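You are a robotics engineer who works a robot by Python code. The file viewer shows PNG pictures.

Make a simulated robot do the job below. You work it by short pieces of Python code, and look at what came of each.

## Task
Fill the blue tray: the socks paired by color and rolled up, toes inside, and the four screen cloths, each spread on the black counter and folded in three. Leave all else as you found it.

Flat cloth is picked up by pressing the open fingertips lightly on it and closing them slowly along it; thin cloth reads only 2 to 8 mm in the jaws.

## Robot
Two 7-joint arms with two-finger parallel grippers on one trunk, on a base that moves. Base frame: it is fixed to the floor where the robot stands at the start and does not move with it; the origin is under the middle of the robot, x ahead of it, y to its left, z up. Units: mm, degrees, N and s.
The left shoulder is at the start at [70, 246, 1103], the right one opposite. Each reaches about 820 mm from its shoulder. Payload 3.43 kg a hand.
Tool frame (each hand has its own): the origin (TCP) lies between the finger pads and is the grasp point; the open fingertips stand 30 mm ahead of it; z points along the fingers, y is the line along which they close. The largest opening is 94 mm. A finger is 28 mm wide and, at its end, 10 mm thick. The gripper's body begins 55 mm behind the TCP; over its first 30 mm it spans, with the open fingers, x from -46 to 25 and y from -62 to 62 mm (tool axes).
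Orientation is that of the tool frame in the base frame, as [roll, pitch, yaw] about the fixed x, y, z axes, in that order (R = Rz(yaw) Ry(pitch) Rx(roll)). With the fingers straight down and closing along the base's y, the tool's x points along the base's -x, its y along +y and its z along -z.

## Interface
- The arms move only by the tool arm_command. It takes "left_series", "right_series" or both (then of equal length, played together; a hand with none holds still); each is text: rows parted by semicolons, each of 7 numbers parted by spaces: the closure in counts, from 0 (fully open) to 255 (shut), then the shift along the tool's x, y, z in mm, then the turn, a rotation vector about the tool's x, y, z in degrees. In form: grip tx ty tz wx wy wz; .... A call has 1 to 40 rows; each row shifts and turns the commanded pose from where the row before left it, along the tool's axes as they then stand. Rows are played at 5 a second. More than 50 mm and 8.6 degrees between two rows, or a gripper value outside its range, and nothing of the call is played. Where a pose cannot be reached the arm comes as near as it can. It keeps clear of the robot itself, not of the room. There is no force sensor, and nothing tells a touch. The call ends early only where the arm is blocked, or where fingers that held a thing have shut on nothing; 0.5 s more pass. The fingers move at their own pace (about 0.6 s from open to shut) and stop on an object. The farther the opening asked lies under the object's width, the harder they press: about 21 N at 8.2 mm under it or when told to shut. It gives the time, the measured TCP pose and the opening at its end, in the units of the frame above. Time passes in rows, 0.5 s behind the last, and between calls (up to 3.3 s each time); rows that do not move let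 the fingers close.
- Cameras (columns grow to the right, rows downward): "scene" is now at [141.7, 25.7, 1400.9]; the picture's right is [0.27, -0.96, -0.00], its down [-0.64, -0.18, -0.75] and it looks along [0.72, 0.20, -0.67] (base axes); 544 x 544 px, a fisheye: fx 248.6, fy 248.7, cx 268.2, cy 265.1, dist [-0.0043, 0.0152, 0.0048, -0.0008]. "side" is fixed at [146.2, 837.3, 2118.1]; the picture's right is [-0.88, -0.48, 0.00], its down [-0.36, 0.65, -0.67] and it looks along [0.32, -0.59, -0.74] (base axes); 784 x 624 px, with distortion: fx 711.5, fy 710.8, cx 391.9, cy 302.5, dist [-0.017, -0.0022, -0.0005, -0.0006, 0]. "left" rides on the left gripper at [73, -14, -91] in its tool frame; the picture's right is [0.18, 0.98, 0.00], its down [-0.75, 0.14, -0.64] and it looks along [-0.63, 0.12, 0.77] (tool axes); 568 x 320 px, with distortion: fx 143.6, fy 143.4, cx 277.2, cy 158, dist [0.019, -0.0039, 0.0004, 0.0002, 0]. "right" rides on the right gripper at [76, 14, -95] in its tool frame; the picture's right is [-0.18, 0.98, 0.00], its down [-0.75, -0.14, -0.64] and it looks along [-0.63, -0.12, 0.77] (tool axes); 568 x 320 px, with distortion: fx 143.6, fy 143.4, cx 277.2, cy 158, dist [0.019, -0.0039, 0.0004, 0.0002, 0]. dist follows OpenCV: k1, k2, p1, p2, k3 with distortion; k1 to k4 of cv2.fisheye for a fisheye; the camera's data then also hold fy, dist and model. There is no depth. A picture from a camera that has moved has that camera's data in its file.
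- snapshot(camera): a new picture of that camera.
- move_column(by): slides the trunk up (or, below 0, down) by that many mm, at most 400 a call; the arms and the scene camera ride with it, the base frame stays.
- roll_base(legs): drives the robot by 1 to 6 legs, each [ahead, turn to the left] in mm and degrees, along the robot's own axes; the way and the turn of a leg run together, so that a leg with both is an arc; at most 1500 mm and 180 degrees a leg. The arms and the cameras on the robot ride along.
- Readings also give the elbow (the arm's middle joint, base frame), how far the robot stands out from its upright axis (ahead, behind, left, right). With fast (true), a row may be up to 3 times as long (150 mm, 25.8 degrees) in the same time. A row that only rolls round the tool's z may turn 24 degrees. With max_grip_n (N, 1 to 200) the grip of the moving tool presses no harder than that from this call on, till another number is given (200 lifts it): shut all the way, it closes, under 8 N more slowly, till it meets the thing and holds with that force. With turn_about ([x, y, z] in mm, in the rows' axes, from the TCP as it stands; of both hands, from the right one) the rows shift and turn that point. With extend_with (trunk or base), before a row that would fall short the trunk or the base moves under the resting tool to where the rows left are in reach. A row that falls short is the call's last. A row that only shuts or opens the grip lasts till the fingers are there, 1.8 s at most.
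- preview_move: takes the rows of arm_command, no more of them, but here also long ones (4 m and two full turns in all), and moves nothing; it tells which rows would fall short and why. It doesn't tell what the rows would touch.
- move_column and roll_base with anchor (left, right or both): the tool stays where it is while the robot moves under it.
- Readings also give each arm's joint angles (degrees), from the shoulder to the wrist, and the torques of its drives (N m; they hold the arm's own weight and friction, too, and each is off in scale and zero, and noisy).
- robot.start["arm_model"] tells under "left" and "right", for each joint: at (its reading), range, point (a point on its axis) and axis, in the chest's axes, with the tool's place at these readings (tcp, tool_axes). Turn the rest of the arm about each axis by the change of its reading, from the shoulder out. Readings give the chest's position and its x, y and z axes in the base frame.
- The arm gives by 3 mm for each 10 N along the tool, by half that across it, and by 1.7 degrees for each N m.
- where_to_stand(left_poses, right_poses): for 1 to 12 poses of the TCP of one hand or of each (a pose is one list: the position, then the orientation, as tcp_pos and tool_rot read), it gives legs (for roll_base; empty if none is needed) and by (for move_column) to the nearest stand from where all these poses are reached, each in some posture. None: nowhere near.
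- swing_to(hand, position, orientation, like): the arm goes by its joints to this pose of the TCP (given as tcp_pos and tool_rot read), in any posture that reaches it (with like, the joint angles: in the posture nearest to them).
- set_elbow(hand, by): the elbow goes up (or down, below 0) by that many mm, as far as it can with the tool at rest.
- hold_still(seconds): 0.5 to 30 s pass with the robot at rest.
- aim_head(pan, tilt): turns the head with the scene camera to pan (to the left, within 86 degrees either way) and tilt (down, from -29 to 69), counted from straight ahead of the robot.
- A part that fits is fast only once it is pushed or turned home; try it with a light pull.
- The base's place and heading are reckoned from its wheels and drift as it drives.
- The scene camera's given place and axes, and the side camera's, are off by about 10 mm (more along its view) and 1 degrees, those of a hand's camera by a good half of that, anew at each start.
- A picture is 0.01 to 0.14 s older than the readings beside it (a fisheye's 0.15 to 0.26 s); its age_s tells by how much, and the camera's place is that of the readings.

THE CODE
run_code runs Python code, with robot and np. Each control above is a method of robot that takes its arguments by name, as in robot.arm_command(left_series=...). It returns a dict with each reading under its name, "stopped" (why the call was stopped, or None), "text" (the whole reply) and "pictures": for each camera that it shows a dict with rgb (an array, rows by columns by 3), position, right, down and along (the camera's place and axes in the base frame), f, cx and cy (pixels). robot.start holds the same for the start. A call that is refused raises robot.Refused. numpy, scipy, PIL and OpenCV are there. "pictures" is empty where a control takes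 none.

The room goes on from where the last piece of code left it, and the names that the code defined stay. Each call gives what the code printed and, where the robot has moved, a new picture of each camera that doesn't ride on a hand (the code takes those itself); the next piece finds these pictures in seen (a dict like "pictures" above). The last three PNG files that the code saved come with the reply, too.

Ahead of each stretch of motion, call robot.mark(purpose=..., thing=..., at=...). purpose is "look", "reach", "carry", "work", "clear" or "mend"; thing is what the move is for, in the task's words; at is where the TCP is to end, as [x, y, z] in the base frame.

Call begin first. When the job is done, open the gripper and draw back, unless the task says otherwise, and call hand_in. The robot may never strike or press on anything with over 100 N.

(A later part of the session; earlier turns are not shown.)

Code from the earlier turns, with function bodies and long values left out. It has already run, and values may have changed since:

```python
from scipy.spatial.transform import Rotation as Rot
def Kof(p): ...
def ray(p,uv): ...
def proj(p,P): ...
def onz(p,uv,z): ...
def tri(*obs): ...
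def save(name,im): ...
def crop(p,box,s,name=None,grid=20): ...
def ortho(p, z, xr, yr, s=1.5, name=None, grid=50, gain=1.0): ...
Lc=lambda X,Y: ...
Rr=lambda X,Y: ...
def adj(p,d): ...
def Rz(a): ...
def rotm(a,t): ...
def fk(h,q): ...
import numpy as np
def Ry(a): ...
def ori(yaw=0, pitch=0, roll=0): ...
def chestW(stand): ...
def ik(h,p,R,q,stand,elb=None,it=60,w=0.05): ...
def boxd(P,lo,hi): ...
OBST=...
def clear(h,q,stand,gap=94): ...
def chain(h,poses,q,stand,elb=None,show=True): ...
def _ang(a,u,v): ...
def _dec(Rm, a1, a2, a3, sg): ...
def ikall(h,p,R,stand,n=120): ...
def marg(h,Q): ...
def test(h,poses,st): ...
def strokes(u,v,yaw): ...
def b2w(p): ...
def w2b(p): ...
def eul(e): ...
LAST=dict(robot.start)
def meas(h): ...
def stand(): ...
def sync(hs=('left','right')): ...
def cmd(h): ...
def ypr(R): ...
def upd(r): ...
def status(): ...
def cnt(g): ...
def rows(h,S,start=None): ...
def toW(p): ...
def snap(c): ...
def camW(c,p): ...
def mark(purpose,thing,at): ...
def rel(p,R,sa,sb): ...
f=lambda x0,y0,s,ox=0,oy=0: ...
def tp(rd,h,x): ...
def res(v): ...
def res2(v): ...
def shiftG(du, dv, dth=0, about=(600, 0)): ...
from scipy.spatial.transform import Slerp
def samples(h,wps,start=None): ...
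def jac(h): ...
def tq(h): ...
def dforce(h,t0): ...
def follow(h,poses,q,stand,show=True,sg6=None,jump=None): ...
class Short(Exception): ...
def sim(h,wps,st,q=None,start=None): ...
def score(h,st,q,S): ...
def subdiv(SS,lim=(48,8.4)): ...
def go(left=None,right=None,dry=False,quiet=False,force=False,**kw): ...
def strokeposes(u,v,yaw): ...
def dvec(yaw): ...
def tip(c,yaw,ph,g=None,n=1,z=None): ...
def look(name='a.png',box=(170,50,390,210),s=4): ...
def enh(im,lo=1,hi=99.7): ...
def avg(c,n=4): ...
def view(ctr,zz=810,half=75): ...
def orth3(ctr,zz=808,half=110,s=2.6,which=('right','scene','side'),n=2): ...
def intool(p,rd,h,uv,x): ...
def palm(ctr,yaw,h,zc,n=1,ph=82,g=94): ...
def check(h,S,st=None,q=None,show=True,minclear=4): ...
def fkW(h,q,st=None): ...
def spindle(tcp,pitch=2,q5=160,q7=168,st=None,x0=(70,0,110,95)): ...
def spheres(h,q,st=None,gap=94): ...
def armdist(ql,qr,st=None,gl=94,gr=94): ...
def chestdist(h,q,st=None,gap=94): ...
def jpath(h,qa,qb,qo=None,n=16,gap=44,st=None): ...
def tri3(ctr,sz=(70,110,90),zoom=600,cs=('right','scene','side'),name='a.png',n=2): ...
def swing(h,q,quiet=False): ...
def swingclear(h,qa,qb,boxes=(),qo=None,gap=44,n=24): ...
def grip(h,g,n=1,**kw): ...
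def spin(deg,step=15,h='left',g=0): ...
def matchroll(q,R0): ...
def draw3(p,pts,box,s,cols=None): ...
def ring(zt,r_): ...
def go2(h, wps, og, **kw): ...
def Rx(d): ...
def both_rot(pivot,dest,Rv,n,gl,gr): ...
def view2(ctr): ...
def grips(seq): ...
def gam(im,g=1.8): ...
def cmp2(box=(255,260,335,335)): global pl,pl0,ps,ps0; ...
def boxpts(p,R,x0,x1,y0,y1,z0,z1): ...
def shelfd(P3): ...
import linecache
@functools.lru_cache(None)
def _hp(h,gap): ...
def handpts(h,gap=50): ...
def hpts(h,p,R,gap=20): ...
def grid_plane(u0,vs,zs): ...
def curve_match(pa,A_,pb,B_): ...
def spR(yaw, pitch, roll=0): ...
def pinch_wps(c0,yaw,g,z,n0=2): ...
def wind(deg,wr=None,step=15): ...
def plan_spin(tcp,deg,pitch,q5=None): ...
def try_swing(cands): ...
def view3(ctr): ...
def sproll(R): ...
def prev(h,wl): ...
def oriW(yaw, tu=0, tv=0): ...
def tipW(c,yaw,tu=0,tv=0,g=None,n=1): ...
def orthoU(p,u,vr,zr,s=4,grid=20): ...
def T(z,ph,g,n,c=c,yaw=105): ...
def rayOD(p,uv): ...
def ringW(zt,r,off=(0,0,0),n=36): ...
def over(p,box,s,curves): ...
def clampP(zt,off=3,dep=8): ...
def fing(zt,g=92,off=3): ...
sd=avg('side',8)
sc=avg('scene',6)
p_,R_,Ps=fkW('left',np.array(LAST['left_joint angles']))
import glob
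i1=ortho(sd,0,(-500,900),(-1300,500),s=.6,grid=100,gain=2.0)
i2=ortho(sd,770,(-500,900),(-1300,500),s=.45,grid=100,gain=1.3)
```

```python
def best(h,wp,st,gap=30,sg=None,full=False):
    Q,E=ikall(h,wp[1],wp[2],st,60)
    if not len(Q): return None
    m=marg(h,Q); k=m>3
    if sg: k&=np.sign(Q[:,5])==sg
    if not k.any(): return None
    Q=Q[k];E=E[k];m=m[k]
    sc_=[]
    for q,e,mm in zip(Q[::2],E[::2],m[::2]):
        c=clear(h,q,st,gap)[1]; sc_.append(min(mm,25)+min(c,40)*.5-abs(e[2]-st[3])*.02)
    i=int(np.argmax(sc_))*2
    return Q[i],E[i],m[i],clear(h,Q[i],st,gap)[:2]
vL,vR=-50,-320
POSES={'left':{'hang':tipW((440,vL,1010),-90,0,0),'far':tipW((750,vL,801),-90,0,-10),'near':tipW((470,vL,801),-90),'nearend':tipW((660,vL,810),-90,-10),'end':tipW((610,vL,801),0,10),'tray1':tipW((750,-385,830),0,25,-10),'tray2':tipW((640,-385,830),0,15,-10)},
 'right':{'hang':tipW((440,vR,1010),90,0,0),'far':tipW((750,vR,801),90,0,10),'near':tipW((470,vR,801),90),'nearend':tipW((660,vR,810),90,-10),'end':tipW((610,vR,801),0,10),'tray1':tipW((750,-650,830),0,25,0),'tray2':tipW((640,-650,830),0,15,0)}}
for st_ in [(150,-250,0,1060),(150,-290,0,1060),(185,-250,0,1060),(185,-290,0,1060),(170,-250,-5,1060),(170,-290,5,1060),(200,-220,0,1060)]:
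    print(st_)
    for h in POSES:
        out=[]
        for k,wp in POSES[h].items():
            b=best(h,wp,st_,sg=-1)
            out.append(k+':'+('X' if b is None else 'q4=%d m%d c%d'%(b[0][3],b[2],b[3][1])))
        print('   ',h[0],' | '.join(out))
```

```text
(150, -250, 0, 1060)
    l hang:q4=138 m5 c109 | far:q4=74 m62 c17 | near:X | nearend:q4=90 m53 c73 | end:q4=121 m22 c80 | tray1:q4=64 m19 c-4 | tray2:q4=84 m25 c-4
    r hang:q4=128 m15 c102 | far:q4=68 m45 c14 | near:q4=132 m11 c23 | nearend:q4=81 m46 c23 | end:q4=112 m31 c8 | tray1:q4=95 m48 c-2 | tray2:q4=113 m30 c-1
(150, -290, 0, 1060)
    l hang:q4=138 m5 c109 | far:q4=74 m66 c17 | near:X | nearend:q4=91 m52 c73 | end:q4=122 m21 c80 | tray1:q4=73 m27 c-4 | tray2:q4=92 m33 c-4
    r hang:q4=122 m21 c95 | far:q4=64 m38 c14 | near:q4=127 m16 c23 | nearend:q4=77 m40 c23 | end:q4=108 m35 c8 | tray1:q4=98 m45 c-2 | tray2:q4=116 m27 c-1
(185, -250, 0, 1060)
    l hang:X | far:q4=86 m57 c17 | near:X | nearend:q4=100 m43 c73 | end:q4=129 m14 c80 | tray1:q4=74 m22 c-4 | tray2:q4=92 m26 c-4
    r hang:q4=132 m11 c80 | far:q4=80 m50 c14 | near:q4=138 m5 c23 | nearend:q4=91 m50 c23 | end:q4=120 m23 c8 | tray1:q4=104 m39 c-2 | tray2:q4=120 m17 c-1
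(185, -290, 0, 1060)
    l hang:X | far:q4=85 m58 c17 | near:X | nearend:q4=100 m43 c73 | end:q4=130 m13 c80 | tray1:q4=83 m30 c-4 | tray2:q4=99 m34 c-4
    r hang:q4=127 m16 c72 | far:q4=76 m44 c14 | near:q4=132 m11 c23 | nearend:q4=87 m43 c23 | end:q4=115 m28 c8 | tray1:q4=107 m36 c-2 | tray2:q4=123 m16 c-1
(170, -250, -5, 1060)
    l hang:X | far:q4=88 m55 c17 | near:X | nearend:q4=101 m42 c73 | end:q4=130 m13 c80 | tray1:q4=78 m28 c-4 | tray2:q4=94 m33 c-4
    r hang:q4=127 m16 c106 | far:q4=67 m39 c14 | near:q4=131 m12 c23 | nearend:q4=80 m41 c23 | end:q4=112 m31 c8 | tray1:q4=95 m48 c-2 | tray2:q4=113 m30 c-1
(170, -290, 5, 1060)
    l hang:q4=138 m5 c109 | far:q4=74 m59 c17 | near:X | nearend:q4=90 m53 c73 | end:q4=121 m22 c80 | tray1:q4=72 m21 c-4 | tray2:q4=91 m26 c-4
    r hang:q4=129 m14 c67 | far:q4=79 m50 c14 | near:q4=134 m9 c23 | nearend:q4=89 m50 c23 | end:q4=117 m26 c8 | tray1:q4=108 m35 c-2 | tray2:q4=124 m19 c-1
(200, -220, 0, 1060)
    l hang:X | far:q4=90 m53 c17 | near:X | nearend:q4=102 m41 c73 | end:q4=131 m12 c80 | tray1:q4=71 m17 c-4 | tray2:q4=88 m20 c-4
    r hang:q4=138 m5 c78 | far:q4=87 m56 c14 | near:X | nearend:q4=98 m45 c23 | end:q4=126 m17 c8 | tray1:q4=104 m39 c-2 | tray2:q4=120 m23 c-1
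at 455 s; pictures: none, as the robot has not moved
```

```python
for st_ in [(100,-200,0,1060),(100,-250,0,1060),(100,-290,0,1060),(120,-250,0,1060),(120,-290,0,1060),(110,-330,0,1060)]:
    print(st_)
    for h in POSES:
        out=[]
        for k,wp in POSES[h].items():
            b=best(h,wp,st_,sg=-1)
            out.append(k+':'+('X' if b is None else 'q4=%d m%d'%(b[0][3],b[2])))
        print('   ',h[0],' | '.join(out))
SH={'pink':((645,-330),(668,-488)),'grey':((645,-118),(662,-265)),'teal':((655,78),(668,-62)),'purple':((650,270),(650,147))}
for st0 in [(110,-250),(110,-290)]:
  for nm,(cl_,cr_) in SH.items():
    for hd_ in {'pink':(0,-15),'grey':(0,10),'teal':(0,15,25),'purple':(25,35,45)}[nm]:
        st_=st0+(hd_,1255); out=[]
        for h,c,yw in (('left',cl_,-90),('right',cr_,90)):
            b=best(h,tipW(c+(1225,),yw),st_,sg=-1)
            out.append('X' if b is None else '%s m%d e%s'%(b[0].round(),b[2],b[1].round()))
        print(st0,nm,hd_,' | '.join(out))
```

```text
(100, -200, 0, 1060)
    l hang:q4=127 m16 | far:q4=53 m44 | near:q4=130 m13 | nearend:q4=72 m51 | end:q4=108 m35 | tray1:X | tray2:q4=59 m11
    r hang:q4=124 m19 | far:q4=51 m40 | near:q4=128 m15 | nearend:q4=70 m47 | end:q4=106 m37 | tray1:q4=76 m61 | tray2:q4=96 m47
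(100, -250, 0, 1060)
    l hang:q4=129 m14 | far:q4=54 m51 | near:q4=132 m11 | nearend:q4=75 m53 | end:q4=110 m33 | tray1:q4=45 m11 | tray2:q4=72 m22
    r hang:q4=120 m23 | far:q4=45 m33 | near:q4=123 m20 | nearend:q4=65 m39 | end:q4=101 m42 | tray1:q4=81 m62 | tray2:q4=101 m42
(100, -290, 0, 1060)
    l hang:q4=130 m13 | far:q4=54 m52 | near:q4=133 m10 | nearend:q4=75 m55 | end:q4=110 m33 | tray1:q4=57 m21 | tray2:q4=80 m30
    r hang:q4=115 m28 | far:q4=38 m25 | near:q4=118 m25 | nearend:q4=59 m32 | end:q4=97 m46 | tray1:q4=84 m55 | tray2:q4=104 m39
(120, -250, 0, 1060)
    l hang:q4=132 m11 | far:q4=63 m55 | near:q4=137 m6 | nearend:q4=81 m48 | end:q4=114 m29 | tray1:q4=54 m15 | tray2:q4=77 m23
    r hang:q4=123 m20 | far:q4=56 m39 | near:q4=127 m16 | nearend:q4=72 m42 | end:q4=106 m37 | tray1:q4=87 m54 | tray2:q4=106 m37
(120, -290, 0, 1060)
    l hang:q4=133 m10 | far:q4=63 m60 | near:q4=137 m6 | nearend:q4=82 m51 | end:q4=115 m28 | tray1:q4=64 m24 | tray2:q4=85 m31
    r hang:q4=118 m25 | far:q4=50 m31 | near:q4=122 m21 | nearend:q4=67 m36 | end:q4=101 m42 | tray1:q4=90 m53 | tray2:q4=109 m34
(110, -330, 0, 1060)
    l hang:q4=131 m12 | far:q4=57 m55 | near:q4=135 m8 | nearend:q4=78 m53 | end:q4=112 m31 | tray1:q4=69 m30 | tray2:q4=90 m38
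    r hang:q4=111 m29 | far:q4=36 m21 | near:q4=114 m29 | nearend:q4=56 m26 | end:q4=93 m40 | tray1:q4=90 m53 | tray2:q4=109 m34
(110, -250) pink 0 [ 112.   -9.   91.   45.  -26. -130.   13.] m14 e[ 441.  -77. 1360.] | [ 113.   41.   87.   78.  -26. -134.   -2.] m30 e[ 399. -664. 1348.]
(110, -250) pink -15 [ 110.   19.   94.   73.  -26. -133.   30.] m31 e[ 516.  -35. 1352.] | [ 111.   12.   88.   53.  -27. -131.  -16.] m32 e[ 367. -607. 1356.]
(110, -250) grey 0 [ 107.   30.   98.   80.  -25. -139.   16.] m25 e[ 432.  117. 1334.] | [ 111.    9.   91.   61.  -27. -130.   12.] m31 e[ 451. -512. 1359.]
(110, -250) grey 10 [ 111.   13.   91.   66.  -26. -130.    1.] m34 e[ 394.   88. 1360.] | [ 109.   27.   95.   77.  -26. -135.   23.] m29 e[ 492. -537. 1345.]
(110, -250) teal 0 [ 121.   51.   76.   80.  -25. -131.  -14.] m32 e[ 357.  204. 1355.] | X
(110, -250) teal 15 [ 109.   23.   91.   56.  -29. -135.  -20.] m28 e[ 345.  158. 1345.] | [ 108.  -12.   97.   28.  -33. -136.   19.] m10 e[ 470. -314. 1344.]
(110, -250) teal 25 [ 107.   -2.   96.   27.  -35. -137.  -32.] m20 e[ 335.   82. 1342.] | [ 107.   12.   96.   56.  -30. -136.   33.] m27 e[ 540. -355. 1343.]
(110, -250) purple 25 X | X
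(110, -250) purple 35 X | X
(110, -250) purple 45 X | X
(110, -290) pink 0 [ 110.    1.   93.   56.  -27. -131.   16.] m23 e[ 451.  -70. 1357.] | [ 108.   36.   94.   77.  -26. -138.    6.] m25 e[ 417. -683. 1337.]
(110, -290) pink -15 [ 106.   26.   99.   80.  -25. -138.   34.] m25 e[ 519.  -39. 1336.] | [ 107.    8.   96.   51.  -30. -136.   -8.] m27 e[ 379. -626. 1344.]
(110, -290) grey 0 [ 109.   36.   95.   83.  -25. -137.   11.] m26 e[ 416.  104. 1339.] | [ 110.    1.   92.   53.  -27. -131.   12.] m23 e[ 451. -511. 1357.]
(110, -290) grey 10 [ 112.   19.   88.   69.  -26. -129.   -2.] m35 e[ 383.   75. 1363.] | [ 106.   19.   99.   71.  -27. -138.   27.] m25 e[ 500. -539. 1337.]
(110, -290) teal 0 [ 124.   54.   72.   77.  -25. -131.  -20.] m32 e[ 346.  173. 1355.] | X
(110, -290) teal 15 [ 111.   25.   86.   53.  -28. -133.  -27.] m31 e[ 336.  127. 1352.] | X
(110, -290) teal 25 [ 103.   -7.  128.   14.  -65. -145.  -38.] m11 e[ 341.   23. 1339.] | [ 109.    1.   93.   41.  -30. -134.   27.] m24 e[ 516. -345. 1349.]
(110, -290) purple 25 X | X
(110, -290) purple 35 X | X
(110, -290) purple 45 X | X
at 455 s; pictures: none, as the robot has not moved
```

```python
def best2(h,wp,st,gap=30,q6max=108):
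    Q,E=ikall(h,wp[1],wp[2],st,90)
    if not len(Q): return None
    m=marg(h,Q); k=(m>3)&(Q[:,5]<0)&(Q[:,5]>-q6max)
    if not k.any(): return None
    Q=Q[k];E=E[k];m=m[k]; i=int(np.argmax(np.minimum(m,25)-.15*np.abs(Q[:,5]+98)))
    return Q[i],E[i],m[i]
SH={'pink':((650,-330),(675,-485)),'grey':((650,-118),(668,-262)),'teal':((660,78),(672,-60)),'purple':((655,272),(652,150))}
def show(nm,st_,tv=10):
    out=[];qs=[]
    for h,c,yw,t in (('left',SH[nm][0],-90,-tv),('right',SH[nm][1],90,tv)):
        b=best2(h,tipW(c+(1198,),yw,0,t),st_); qs.append(b)
        out.append('X' if b is None else '%s m%d e%s'%(b[0].round(),b[2],b[1].round()))
    print(nm,np.round(st_),' | '.join(out),armdist(qs[0][0],qs[1][0],st_,35,35) if all(b is not None for b in qs) else '')
for hd_ in (15,22,28):
    for d_ in (0,60,110):
        show('purple',(84+d_*np.cos(np.radians(hd_)),-38+d_*np.sin(np.radians(hd_)),hd_,1255))
for st0 in [(115,-240),(115,-270)]:
    for nm,hs in (('teal',(10,18,25)),('grey',(0,)),('pink',(0,-8))):
        for hd_ in hs: show(nm,st0+(hd_,1255))
```

```text
purple [  84.  -38.   15. 1255.] [ 129.    3.   21.   47.   24. -103.  -61.] m26 e[ 320.  287. 1416.] | [ 113.    1.   78.   48.  -26. -107.    5.] m24 e[ 469. -165. 1362.] 64
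purple [ 142.  -22.   15. 1255.] [132.  24.  48.  72.  -8. -99. -44.] m37 e[ 328.  385. 1424.] | [119.  10.  76.  71. -27. -99.  13.] m33 e[ 528. -199. 1389.] 64
purple [ 190.  -10.   15. 1255.] [135.  34.  53.  88. -14. -97. -36.] m34 e[ 342.  431. 1424.] | [118.  16.  82.  85. -31. -99.  23.] m39 e[ 580. -215. 1387.] 64
purple [  84.  -38.   22. 1255.] X | [122.  13.  64.  63. -21. -97.   4.] m35 e[ 488. -181. 1397.] 
purple [ 140.  -16.   22. 1255.] [132.   6.  38.  60.   9. -98. -55.] m28 e[ 321.  336. 1433.] | [122.  23.  73.  82. -29. -98.  17.] m45 e[ 552. -208. 1394.] 64
purple [ 186.    3.   22. 1255.] [131.  20.  56.  78. -10. -97. -40.] m39 e[ 336.  413. 1426.] | [123.  29.  76.  95. -31. -97.  24.] m46 e[ 596. -219. 1397.] 64
purple [  84.  -38.   28. 1255.] X | [123.  24.  65.  73. -25. -97.   9.] m46 e[ 514. -194. 1397.] 
purple [ 137.  -10.   28. 1255.] [ 122.   -1.   54.   46.    1. -108.  -48.] m22 e[ 321.  336. 1392.] | [126.  33.  69.  90. -29. -97.  19.] m44 e[ 567. -213. 1398.] 64
purple [ 181.   14.   28. 1255.] [129.   8.  57.  67.  -5. -99. -44.] m31 e[ 329.  389. 1423.] | [125.  40.  75. 103. -32. -99.  28.] m41 e[ 613. -221. 1387.] 64
teal [ 115 -240   10 1255] [136.  24.  34.  67.   0. -98. -53.] m33 e[ 327.  150. 1434.] | [ 114.   -6.   76.   43.  -23. -107.    2.] m16 e[ 476. -366. 1363.] 80
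teal [ 115 -240   18 1255] [ 132.    3.   23.   53.   22. -100.  -63.] m26 e[ 325.   93. 1429.] | [122.   8.  65.  61. -20. -97.   3.] m31 e[ 503. -388. 1397.] 80
teal [ 115 -240   25 1255] X | [123.  21.  67.  73. -25. -97.  10.] m44 e[ 535. -404. 1396.] 
grey [ 115 -240    0 1255] [128.  32.  63.  86. -21. -98. -15.] m41 e[ 396.  139. 1405.] | [124.  15.  66.  72. -19. -98. -12.] m38 e[ 429. -536. 1405.] 87
pink [ 115 -240    0 1255] [ 115.   -1.   81.   58.  -26. -105.    1.] m22 e[ 450.  -26. 1371.] | [137.  38.  45.  80. -14. -99. -35.] m32 e[ 364. -649. 1417.] 97
pink [ 115 -240   -8 1255] [122.  12.  70.  71. -22. -97.   1.] m34 e[ 470.   -9. 1401.] | [132.  23.  46.  69.  -7. -98. -41.] m38 e[ 353. -618. 1423.] 97
teal [ 115 -270   10 1255] [137.  23.  29.  65.   4. -98. -58.] m33 e[ 325.  121. 1435.] | [ 116.  -19.   60.   27.   -5. -107.   -4.] m4 e[ 449. -342. 1357.] 80
teal [ 115 -270   18 1255] [ 131.    2.   15.   49.   29. -102.  -67.] m25 e[ 329.   62. 1425.] | [ 118.    2.   68.   52.  -20. -101.    4.] m24 e[ 500. -385. 1383.] 80
teal [ 115 -270   25 1255] X | [120.  16.  69.  65. -25. -99.  10.] m38 e[ 533. -403. 1389.] 
grey [ 115 -270    0 1255] [130.  36.  60.  87. -20. -99. -18.] m39 e[ 384.  125. 1406.] | [123.  10.  67.  67. -18. -98. -11.] m33 e[ 434. -541. 1403.] 87
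pink [ 115 -270    0 1255] [121.   4.  70.  64. -19. -98.  -6.] m26 e[ 438.  -32. 1399.] | [136.  36.  48.  80. -15. -98. -31.] m34 e[ 372. -668. 1418.] 97
pink [ 115 -270   -8 1255] [122.  18.  72.  77. -25. -98.   2.] m40 e[ 471.   -8. 1397.] | [131.  21.  49.  69.  -8. -98. -38.] m39 e[ 359. -637. 1422.] 97
at 455 s; pictures: none, as the robot has not moved
```

```python
st=stand(); st_=(st[0],st[1],st[2],st[3]+165)
for h in ('left','right'): print(h,[clear(h,np.array(LAST[h+'_joint angles']),(st[0],st[1],st[2],st[3]+dz),90)[:2] for dz in (0,60,120,165)])
q0=np.array(LAST['left_joint angles']); qr=np.array(LAST['right_joint angles'])
wp=tipW((560,75,1300),-111,0,-8); b=best2('left',wp,st_); print(b)
dd=[]
for s_ in np.linspace(0,1,13):
    q=q0+(b[0]-q0)*s_; dd.append((fkW('left',q,st_)[0].round(),clear('left',q,st_,20)[:2],armdist(q,qr,st_,20,85),chestdist('left',q,st_)))
for d_ in dd: print(d_)
mark('reach','purple screen cloth (near corners)',(655,272,1228))
upd(robot.move_column(by=165)); sync(); status()
```

```text
left [('top', 73), ('shelf', 97), ('shelf', 88), ('shelf', 75)]
right [('trayN', 43), ('shelf', 71), ('shelf', 73), ('shelf', 77)]
(array([ 158.21408706,   36.36510814,   45.2999989 ,   95.19348583,
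         -1.48738642, -106.33800091,  -30.59077589]), array([ 317.62745746,  333.89305094, 1474.72162794]), np.float64(11.785912943640966))
(array([ 484., -219., 1101.]), ('shelf', 75), 228, 189)
(array([ 504., -205., 1093.]), ('shelf', 52), 239, 199)
(array([ 523., -187., 1090.]), ('shelf', 31), 257, 207)
(array([ 542., -165., 1093.]), ('shelf', 14), 282, 211)
(array([ 559., -140., 1103.]), ('shelf', -4), 310, 213)
(array([ 573., -113., 1118.]), ('shelf', -10), 341, 213)
(array([ 583.,  -86., 1138.]), ('shelf', -18), 373, 211)
(array([ 590.,  -57., 1163.]), ('shelf', -12), 383, 209)
(array([ 592.,  -29., 1192.]), ('shelf', -10), 383, 208)
(array([ 5.900e+02, -1.000e+00,  1.224e+03]), ('shelf', -5), 383, 208)
(array([ 584.,   26., 1259.]), ('shelf', 11), 383, 209)
(array([ 574.,   53., 1294.]), ('shelf', 47), 383, 211)
(array([ 560.,   79., 1330.]), ('shelf', 85), 383, 215)
t 457.7 stand [  84.1  -38.6   -7.9 1254.7]
left [ 484.7 -219.2 1100.1] ypr [-111.4   65.5   60.3] gap 14.9 dcmd [0. 0. 0.] q [ 87.  32.  74. 114. -77.   4. -87.] ('shelf', 75, array([ 462.,  289., 1232.]))
right [ 489.8 -537.7 1093.7] ypr [0.2 0.4 3.9] gap 84.5 dcmd [0. 0. 0.] q [ 122.   80.   59.   99.  -46. -108.   44.] ('shelf', 76, array([ 154., -580., 1283.]))
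at 458 s; pictures: scene, side
```

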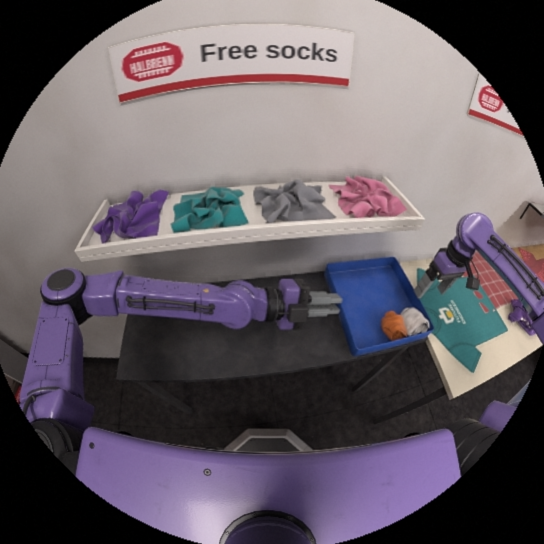

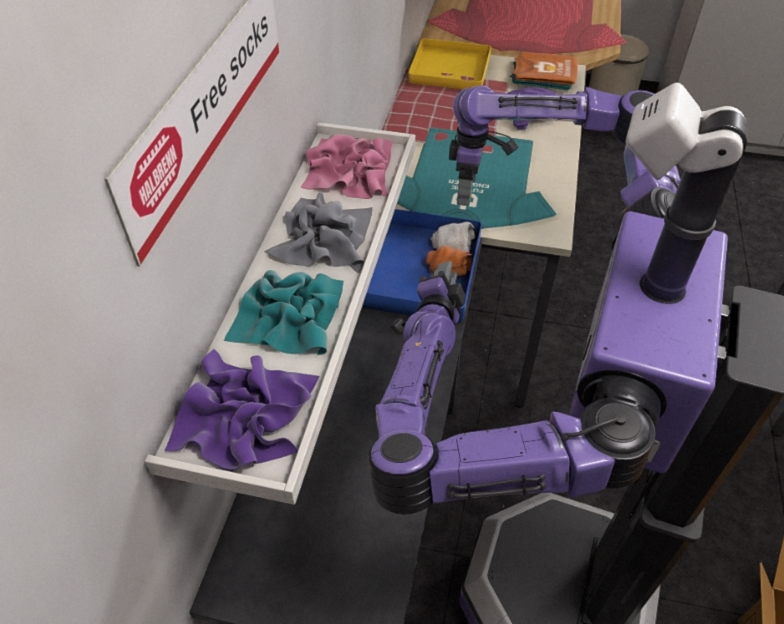

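```python
def legs_end(st,legs):
    u,v,h=st[:3]
    for a,t in legs:
        if abs(t)<1e-6: u+=a*np.cos(np.radians(h)); v+=a*np.sin(np.radians(h))
        else:
            r_=a/np.radians(t); u+=r_*(np.sin(np.radians(h+t))-np.sin(np.radians(h))); v-=r_*(np.cos(np.radians(h+t))-np.cos(np.radians(h))); h+=t
    return (u,v,h,st[3])
def xfer(wp,stA,stB):  # same pose relative to the robot, stand A -> stand B
    Rr__=Rz(stB[2]-stA[2]); p=Rr__@(np.array(wp[1])-[stA[0],stA[1],stA[3]])+[stB[0],stB[1],stB[3]]
    return (wp[0],p,Rr__@wp[2])+tuple(wp[3:])
st=stand(); stP=legs_end(st,[(75,21)]); print(np.round(stP))
eL=xfer(tipW((622,275,1258),-90,0,-8,g=34,n=6),stP,st); eR=xfer(tipW((622,135,1258),90,0,8,g=34,n=6),stP,st)
print(eL[1].round(),eR[1].round())
pL,RL=cmd('left')
def mid(Ra,Rb,t): return Slerp([0,1],Rot.from_matrix([Ra,Rb]))(t).as_matrix()
wl=[(7,(478,-90,1150),mid(RL,eL[2],.45),24),(6,(495,30,1240),mid(RL,eL[2],.8),34),(5,)+eL[1:]]
pR,RR=cmd('right')
wr=[(7,(490,-400,1165),mid(RR,eR[2],.4),60),(6,(500,-190,1255),mid(RR,eR[2],.8),40),(5,)+eR[1:]]
def plan2(wl,wr,st=None,ql=None,qr=None,every=2):
    st=st or stand(); SS=subdiv({'left':samples('left',wl),'right':samples('right',wr)})
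    ql=np.array(LAST['left_joint angles']) if ql is None else ql; qr=np.array(LAST['right_joint angles']) if qr is None else qr
    ol=follow('left',[(s[0],s[1]) for s in SS['left']],ql,st,False,sg6=-1,jump=60); or_=follow('right',[(s[0],s[1]) for s in SS['right']],qr,st,False,sg6=-1,jump=60)
    for i,(a,b,sl,sr) in enumerate(zip(ol,or_,SS['left'],SS['right'])):
        if i%every==0 or i==len(ol)-1 or a is None or b is None:
            print(i,sl[0].round(),None if a is None else (a[0].round().astype(int),clear('left',a[0],st,max(sl[2],5))[:2]),'|',sr[0].round(),None if b is None else (b[0].round().astype(int),clear('right',b[0],st,max(sr[2],5))[:2]),armdist(a[0],b[0],st,sl[2],sr[2]) if a and b else '')
    return SS
def prev2(wl,wr):
    SS=subdiv({'left':samples('left',wl),'right':samples('right',wr)})
    r=robot.preview_move(left_series=rows('left',SS['left'][:40])[0],right_series=rows('right',SS['right'][:40])[0]); print(len(SS['left']),r['text'][:600])
SS=plan2(wl,wr); prev2(wl,wr)
```

```text
[ 159.  -35.   13. 1255.]
[ 629.   89. 1288.] [ 576.  -50. 1288.]
0 [ 484. -208. 1104.] (array([  74,   36,   89,  117, -106,  -15,  -53]), ('shelf', 75)) | [ 490. -526. 1100.] (array([ 125,   79,   56,  101,  -46, -107,   42]), ('shelf', 77)) 228
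2 [ 482. -173. 1116.] (array([  81,   42,   88,  124, -103,  -27,  -38]), ('shelf', 76)) | [ 490. -493. 1118.] (array([ 126,   78,   59,  105,  -43, -109,   40]), ('shelf', 73)) 230
4 [ 479. -131. 1132.] (array([ 89,  48,  88, 129, -91, -39, -33]), ('shelf', 69)) | [ 490. -449. 1141.] (array([ 131,   75,   57,  109,  -40, -109,   39]), ('shelf', 71)) 231
6 [ 478.  -90. 1150.] (array([ 97,  53,  88, 132, -75, -51, -29]), ('shelf', 71)) | [ 490. -400. 1165.] (array([ 130,   70,   62,  113,  -36, -109,   39]), ('shelf', 71)) 228
8 [ 480.  -48. 1177.] (array([103,  57,  91, 132, -60, -66, -25]), ('shelf', 72)) | [ 491. -337. 1195.] (array([ 132,   62,   65,  114,  -31, -107,   38]), ('shelf', 71)) 212
10 [ 486.   -6. 1211.] (array([109,  59,  93, 128, -45, -83, -20]), ('shelf', 77)) | [ 495. -261. 1229.] (array([ 133,   50,   69,  112,  -26, -105,   36]), ('shelf', 79)) 182
12 [ 495.   30. 1240.] (array([118,  59,  89, 122, -32, -97, -14]), ('shelf', 84)) | [ 500. -190. 1255.] (array([ 132,   38,   74,  106,  -22, -104,   33]), ('shelf', 76)) 139
14 [ 541.   59. 1263.] (array([ 121,   55,   86,  109,  -24, -109,  -14]), ('shelf', 42)) | [ 526. -124. 1272.] (array([ 129,   25,   78,   94,  -21, -104,   30]), ('shelf', 56)) 104
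16 [ 609.   82. 1282.] (array([ 123,   46,   81,   90,  -18, -121,  -16]), ('shelf', 33)) | [ 565.  -66. 1284.] (array([ 125,   11,   80,   77,  -20, -108,   25]), ('shelf', 40)) 83
17 [ 629.   89. 1288.] (array([ 123,   42,   80,   82,  -15, -126,  -16]), ('shelf', 38)) | [ 576.  -50. 1288.] (array([ 124,    7,   82,   70,  -20, -110,   22]), ('shelf', 40)) 74
18 every row is in reach
at 458 s; pictures: scene, side
```

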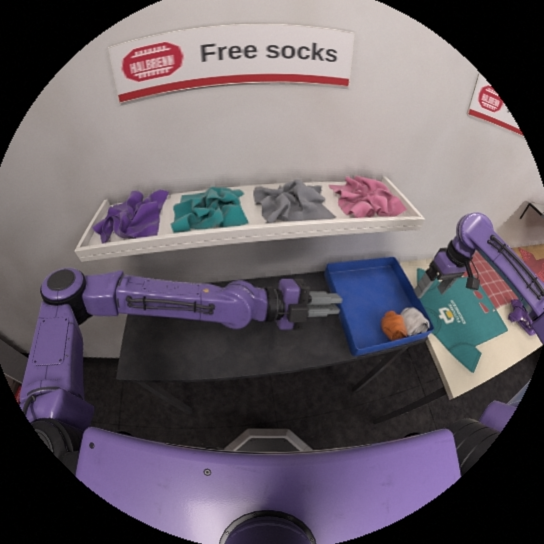

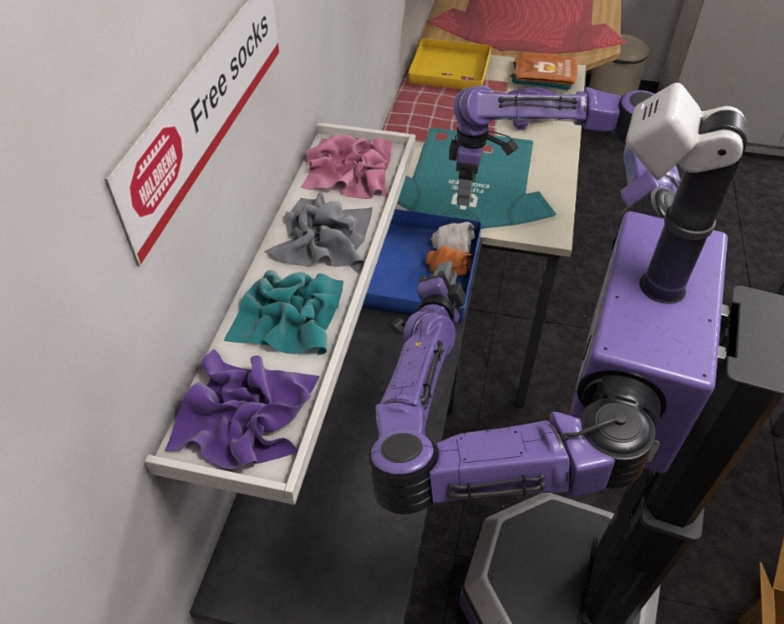

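```python
eL=xfer(tipW((600,275,1252),-90,0,-8,g=34,n=5),stP,st); eR=xfer(tipW((604,135,1252),90,0,8,g=34,n=5),stP,st)
wl=[(7,(478,-90,1150),mid(RL,eL[2],.45),24),(6,(495,30,1240),mid(RL,eL[2],.8),34),eL]
wr=[(7,(490,-400,1165),mid(RR,eR[2],.4),60),(6,(500,-190,1255),mid(RR,eR[2],.8),40),eR]
prev2(wl,wr)
go(left=wl,right=wr,force=True)
r=upd(robot.roll_base(legs=[[75,21]])); sync(); print(r['stopped']); status()
pl2=avg('left',3); pr_=avg('right',3); sd=avg('side',3); sc=avg('scene',3)
save('a.png',np.hstack([enh(crop(pl2,(120,0,480,260),2.6),.5,99.9),enh(crop(pr_,(80,0,440,260),2.6),.5,99.9)]))
save('b.png',np.hstack([ortho(p_,1197,(590,850),(60,350),s=2.1,grid=25,gain=1.3) for p_ in (pl2,pr_,sc)]))
```

```text
18 every row is in reach
left rows 18 bad [4, 5, 6, 7, 8, 9, 10, 11, 12, 13, 14, 15, 16, 17] clear (('shelf', 73), 3) margin 17.0 J4 maxdq 14.0 qend [127.  31.  48. 127. -44.   5. -86.] elb [ 423.  294. 1394.]
t 462.5 stand [  84.   -38.1   -7.9 1254.7]
left [ 608.    97.7 1281. ] ypr [-110.8    8.2    0.2] gap 32.1 dcmd [-0.9  0.9 -0.7] q [ 148.   37.   45.   90.   -7. -104.  -36.] ('shelf', 32, array([ 354.,  331., 1452.]))
right [ 559.2  -42.1 1281.7] ypr [69.2  7.9  0.2] gap 33.5 dcmd [-0.2  1.  -0. ] q [ 123.    8.   84.   75.  -21. -109.   25.] ('shelf', 41, array([ 360., -337., 1412.]))
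None
t 464.9 stand [ 158.3  -35.5   13.  1254.7]
left [ 599.3  278.9 1281.5] ypr [-89.9   8.1   0.2] gap 32.1 dcmd [0. 0. 0.] q [ 148.   37.   45.   90.   -7. -105.  -36.] ('shelf', 32, array([ 278.,  406., 1452.]))
right [ 603.6  130.4 1281.9] ypr [90.1  7.9  0.2] gap 33.5 dcmd [0. 0. 0.] q [ 123.    8.   84.   75.  -21. -109.   25.] ('shelf', 32, array([ 523., -216., 1412.]))
at 465 s; pictures: scene, side, a.png, b.png
```

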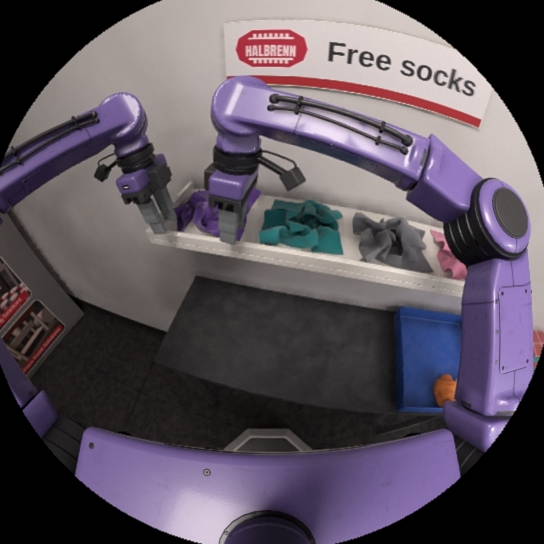

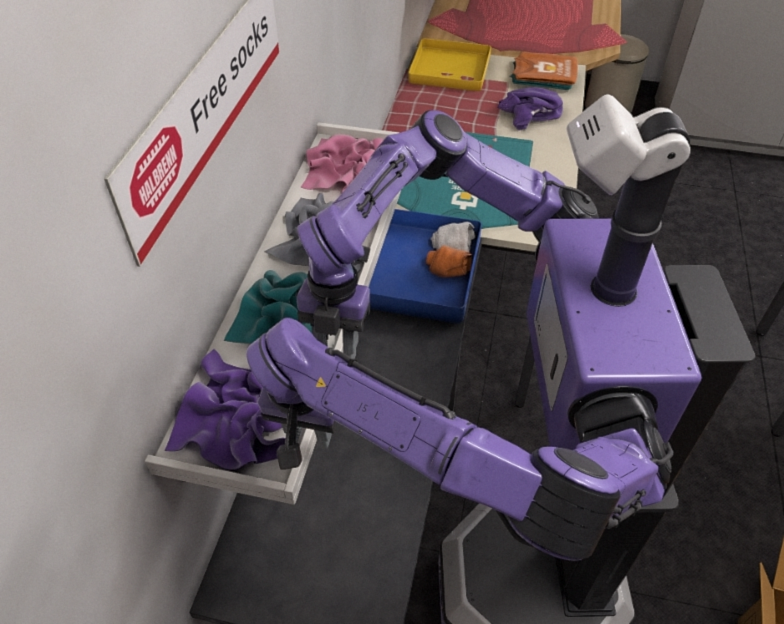

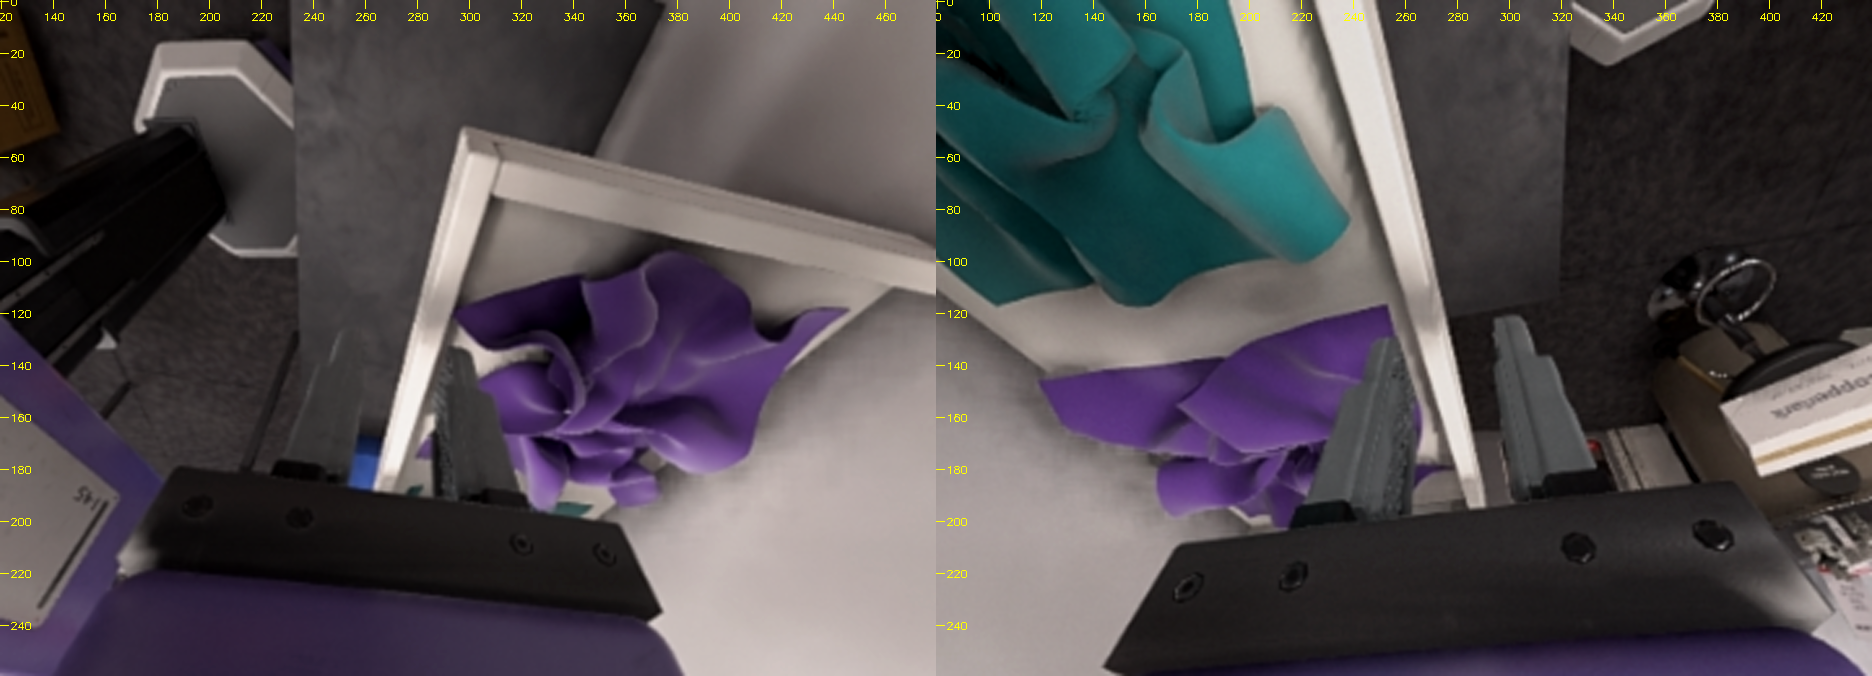

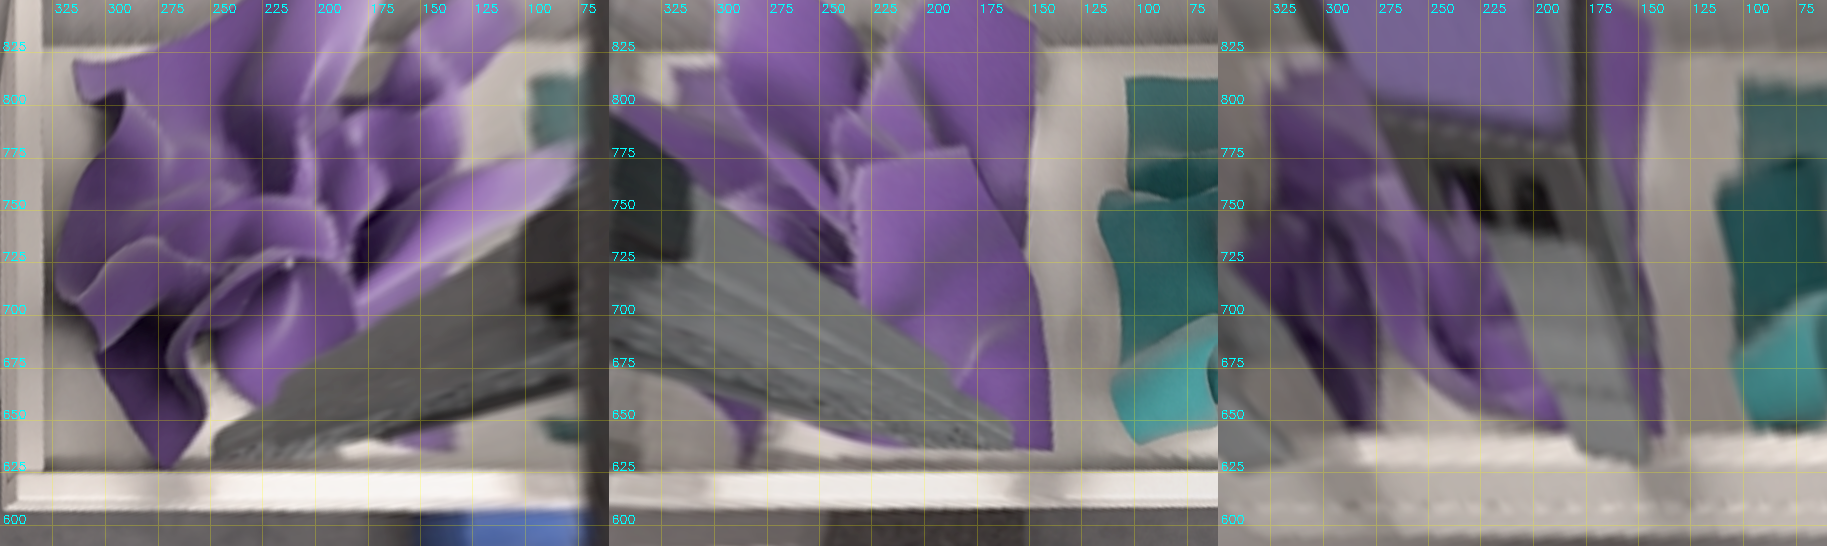

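```python
save('a.png',np.hstack([enh(crop(pl2,(255,90,375,210),7.5),.5,99.9),enh(crop(pr_,(190,90,310,210),7.5),.5,99.9)]))
print(pl2['position'].round(),pr_['position'].round())
print('purple NR',tri((pl2,(280.3,175.3)),(pr_,(253,116.6))))
save('b.png',np.hstack([ortho(p_,1200,(600,720),(110,330),s=4,grid=10,gain=1.3) for p_ in (pl2,pr_)]))
save('c.png',np.hstack([ortho(p_,1218,(595,655),(110,350),s=3.7,grid=10,gain=1.) for p_ in (pl2,pr_)]))
```

```text
[ 586.  380. 1371.] [ 594.   46. 1362.]
purple NR (array([ 635.7,  137.9, 1198.8]), [0.7, 0.7])
at 465 s; pictures: a.png, b.png, c.png
```

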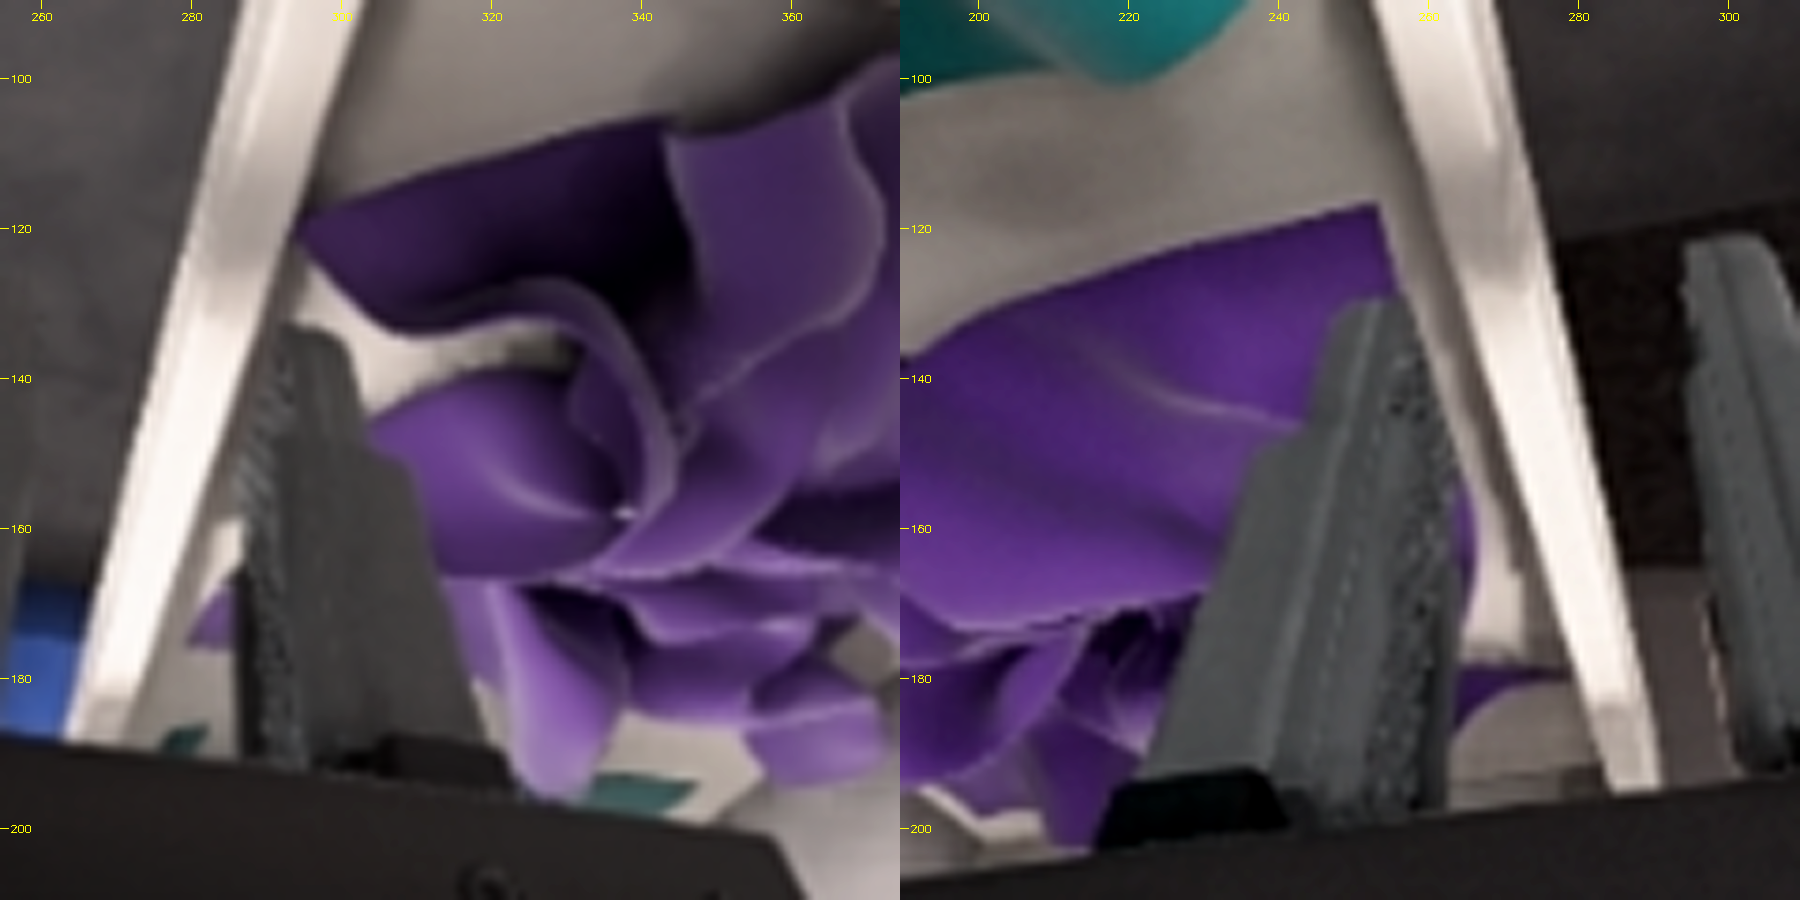

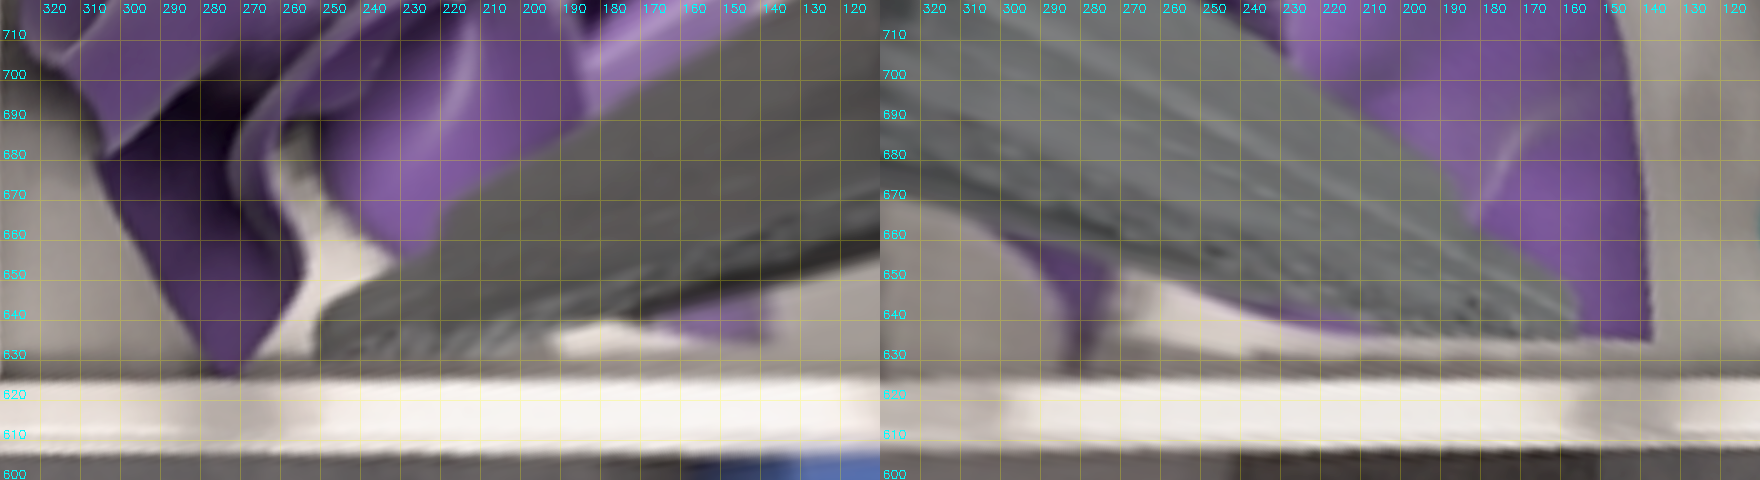

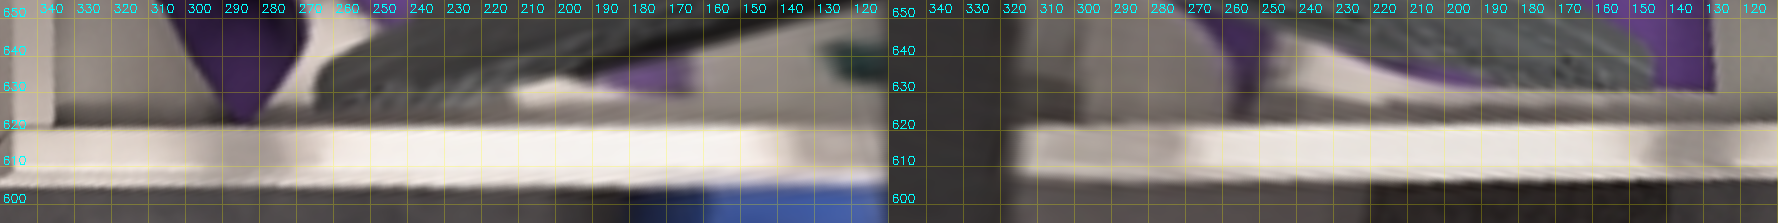

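```python
def tipT(c,yaw,inw=0,ph=0,g=None,n=1):
    # yaw; inw: fingers lean along the tool's -x (away from the camera side); ph: lean along the closing axis
    R=ori(yaw,inw,ph); return (n,np.array(c,float)-30*R[:,2],R,g)
print(tipT((0,0,0),-90,8)[2][:,2].round(2),tipT((0,0,0),90,8)[2][:,2].round(2))
cL=np.array([654.7,282.2]); cR=np.array([657,152.])
wl=[tipT((*(cL+(-8,0)),1240),-70,5,0,30,4),tipT((*cL,1218),-63,2,0,30,2),tipT((*cL,1202),-63,2,0,30,2),tipT((*cL,1198),-63,2,0,30,2)]
wr=[tipT((*(cR+(-8,-4)),1240),90,5,0,33,4),tipT((*cR,1218),90,2,0,33,2),tipT((*cR,1202),90,2,0,33,2),tipT((*cR,1198),90,2,0,33,2)]
SS=plan2(wl,wr,every=3); prev2(wl,wr)
```

```text
[ 0.   -0.14 -0.99] [ 0.    0.14 -0.99]
0 [ 609.  280. 1280.] (array([ 148,   34,   43,   88,   -6, -103,  -34]), ('shelf', 30)) | [ 613.  133. 1280.] (array([ 123,    7,   83,   72,  -21, -110,   24]), ('shelf', 31)) 68
3 [ 646.  285. 1270.] (array([ 144,   28,   42,   80,   -7, -101,  -23]), ('shelf', 21)) | [ 649.  145. 1270.] (array([ 119,    0,   83,   59,  -21, -116,   21]), ('shelf', 21)) 47
6 [ 654.  283. 1238.] (array([142,  25,  39,  80, -10, -96, -17]), ('shelf', -10)) | [ 657.  151. 1238.] (array([ 116,   -2,   81,   57,  -23, -116,   20]), ('shelf', -10)) 29
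9 [ 654.  283. 1228.] (array([142,  26,  38,  82, -11, -95, -18]), ('shelf', -17)) | [ 657.  151. 1228.] (array([ 115,   -2,   80,   58,  -25, -114,   20]), ('shelf', -18)) 29
10 every row is in reach
at 465 s; pictures: scene, side
```

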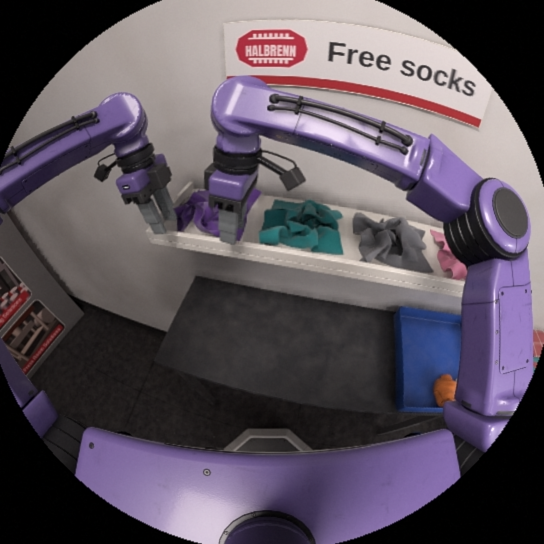

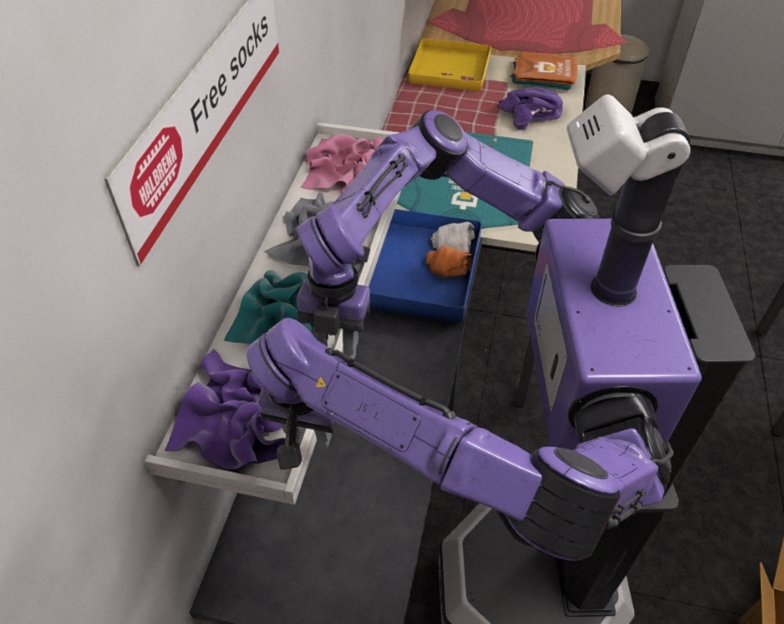

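```python
OBST['shelf']=((610,-520,1181),(840,348,1190)); OBST['rimF']=((609,-522,1181),(621,348,1218)); OBST['rimL']=((609,336,1181),(840,348,1218)); OBST['rimR']=((609,-522,1181),(840,-505,1218))
go(left=wl,right=wr,force=True)
pl2=avg('left',2); pr_=avg('right',2)
save('a.png',np.hstack([enh(crop(pl2,(190,60,370,210),5),.5,99.9),enh(crop(pr_,(190,60,370,210),5),.5,99.9)]))
```

```text
t 467.1 stand [ 157.2  -35.2   13.  1255. ]
left [ 653.3  283.5 1231. ] ypr [-63.1   2.2   0.3] gap 29.4 dcmd [-0.9  0.4  3. ] q [143.  25.  37.  82. -10. -93. -19.] ('rimF', 4, array([ 323.,  363., 1457.]))
right [ 656.6  151.1 1231.8] ypr [90.1  2.1 -0.3] gap 33.5 dcmd [-0.4  0.2  3.8] q [ 117.   -2.   79.   58.  -24. -113.   19.] ('rimF', 9, array([ 525., -162., 1379.]))
at 467 s; pictures: scene, side, a.png
```

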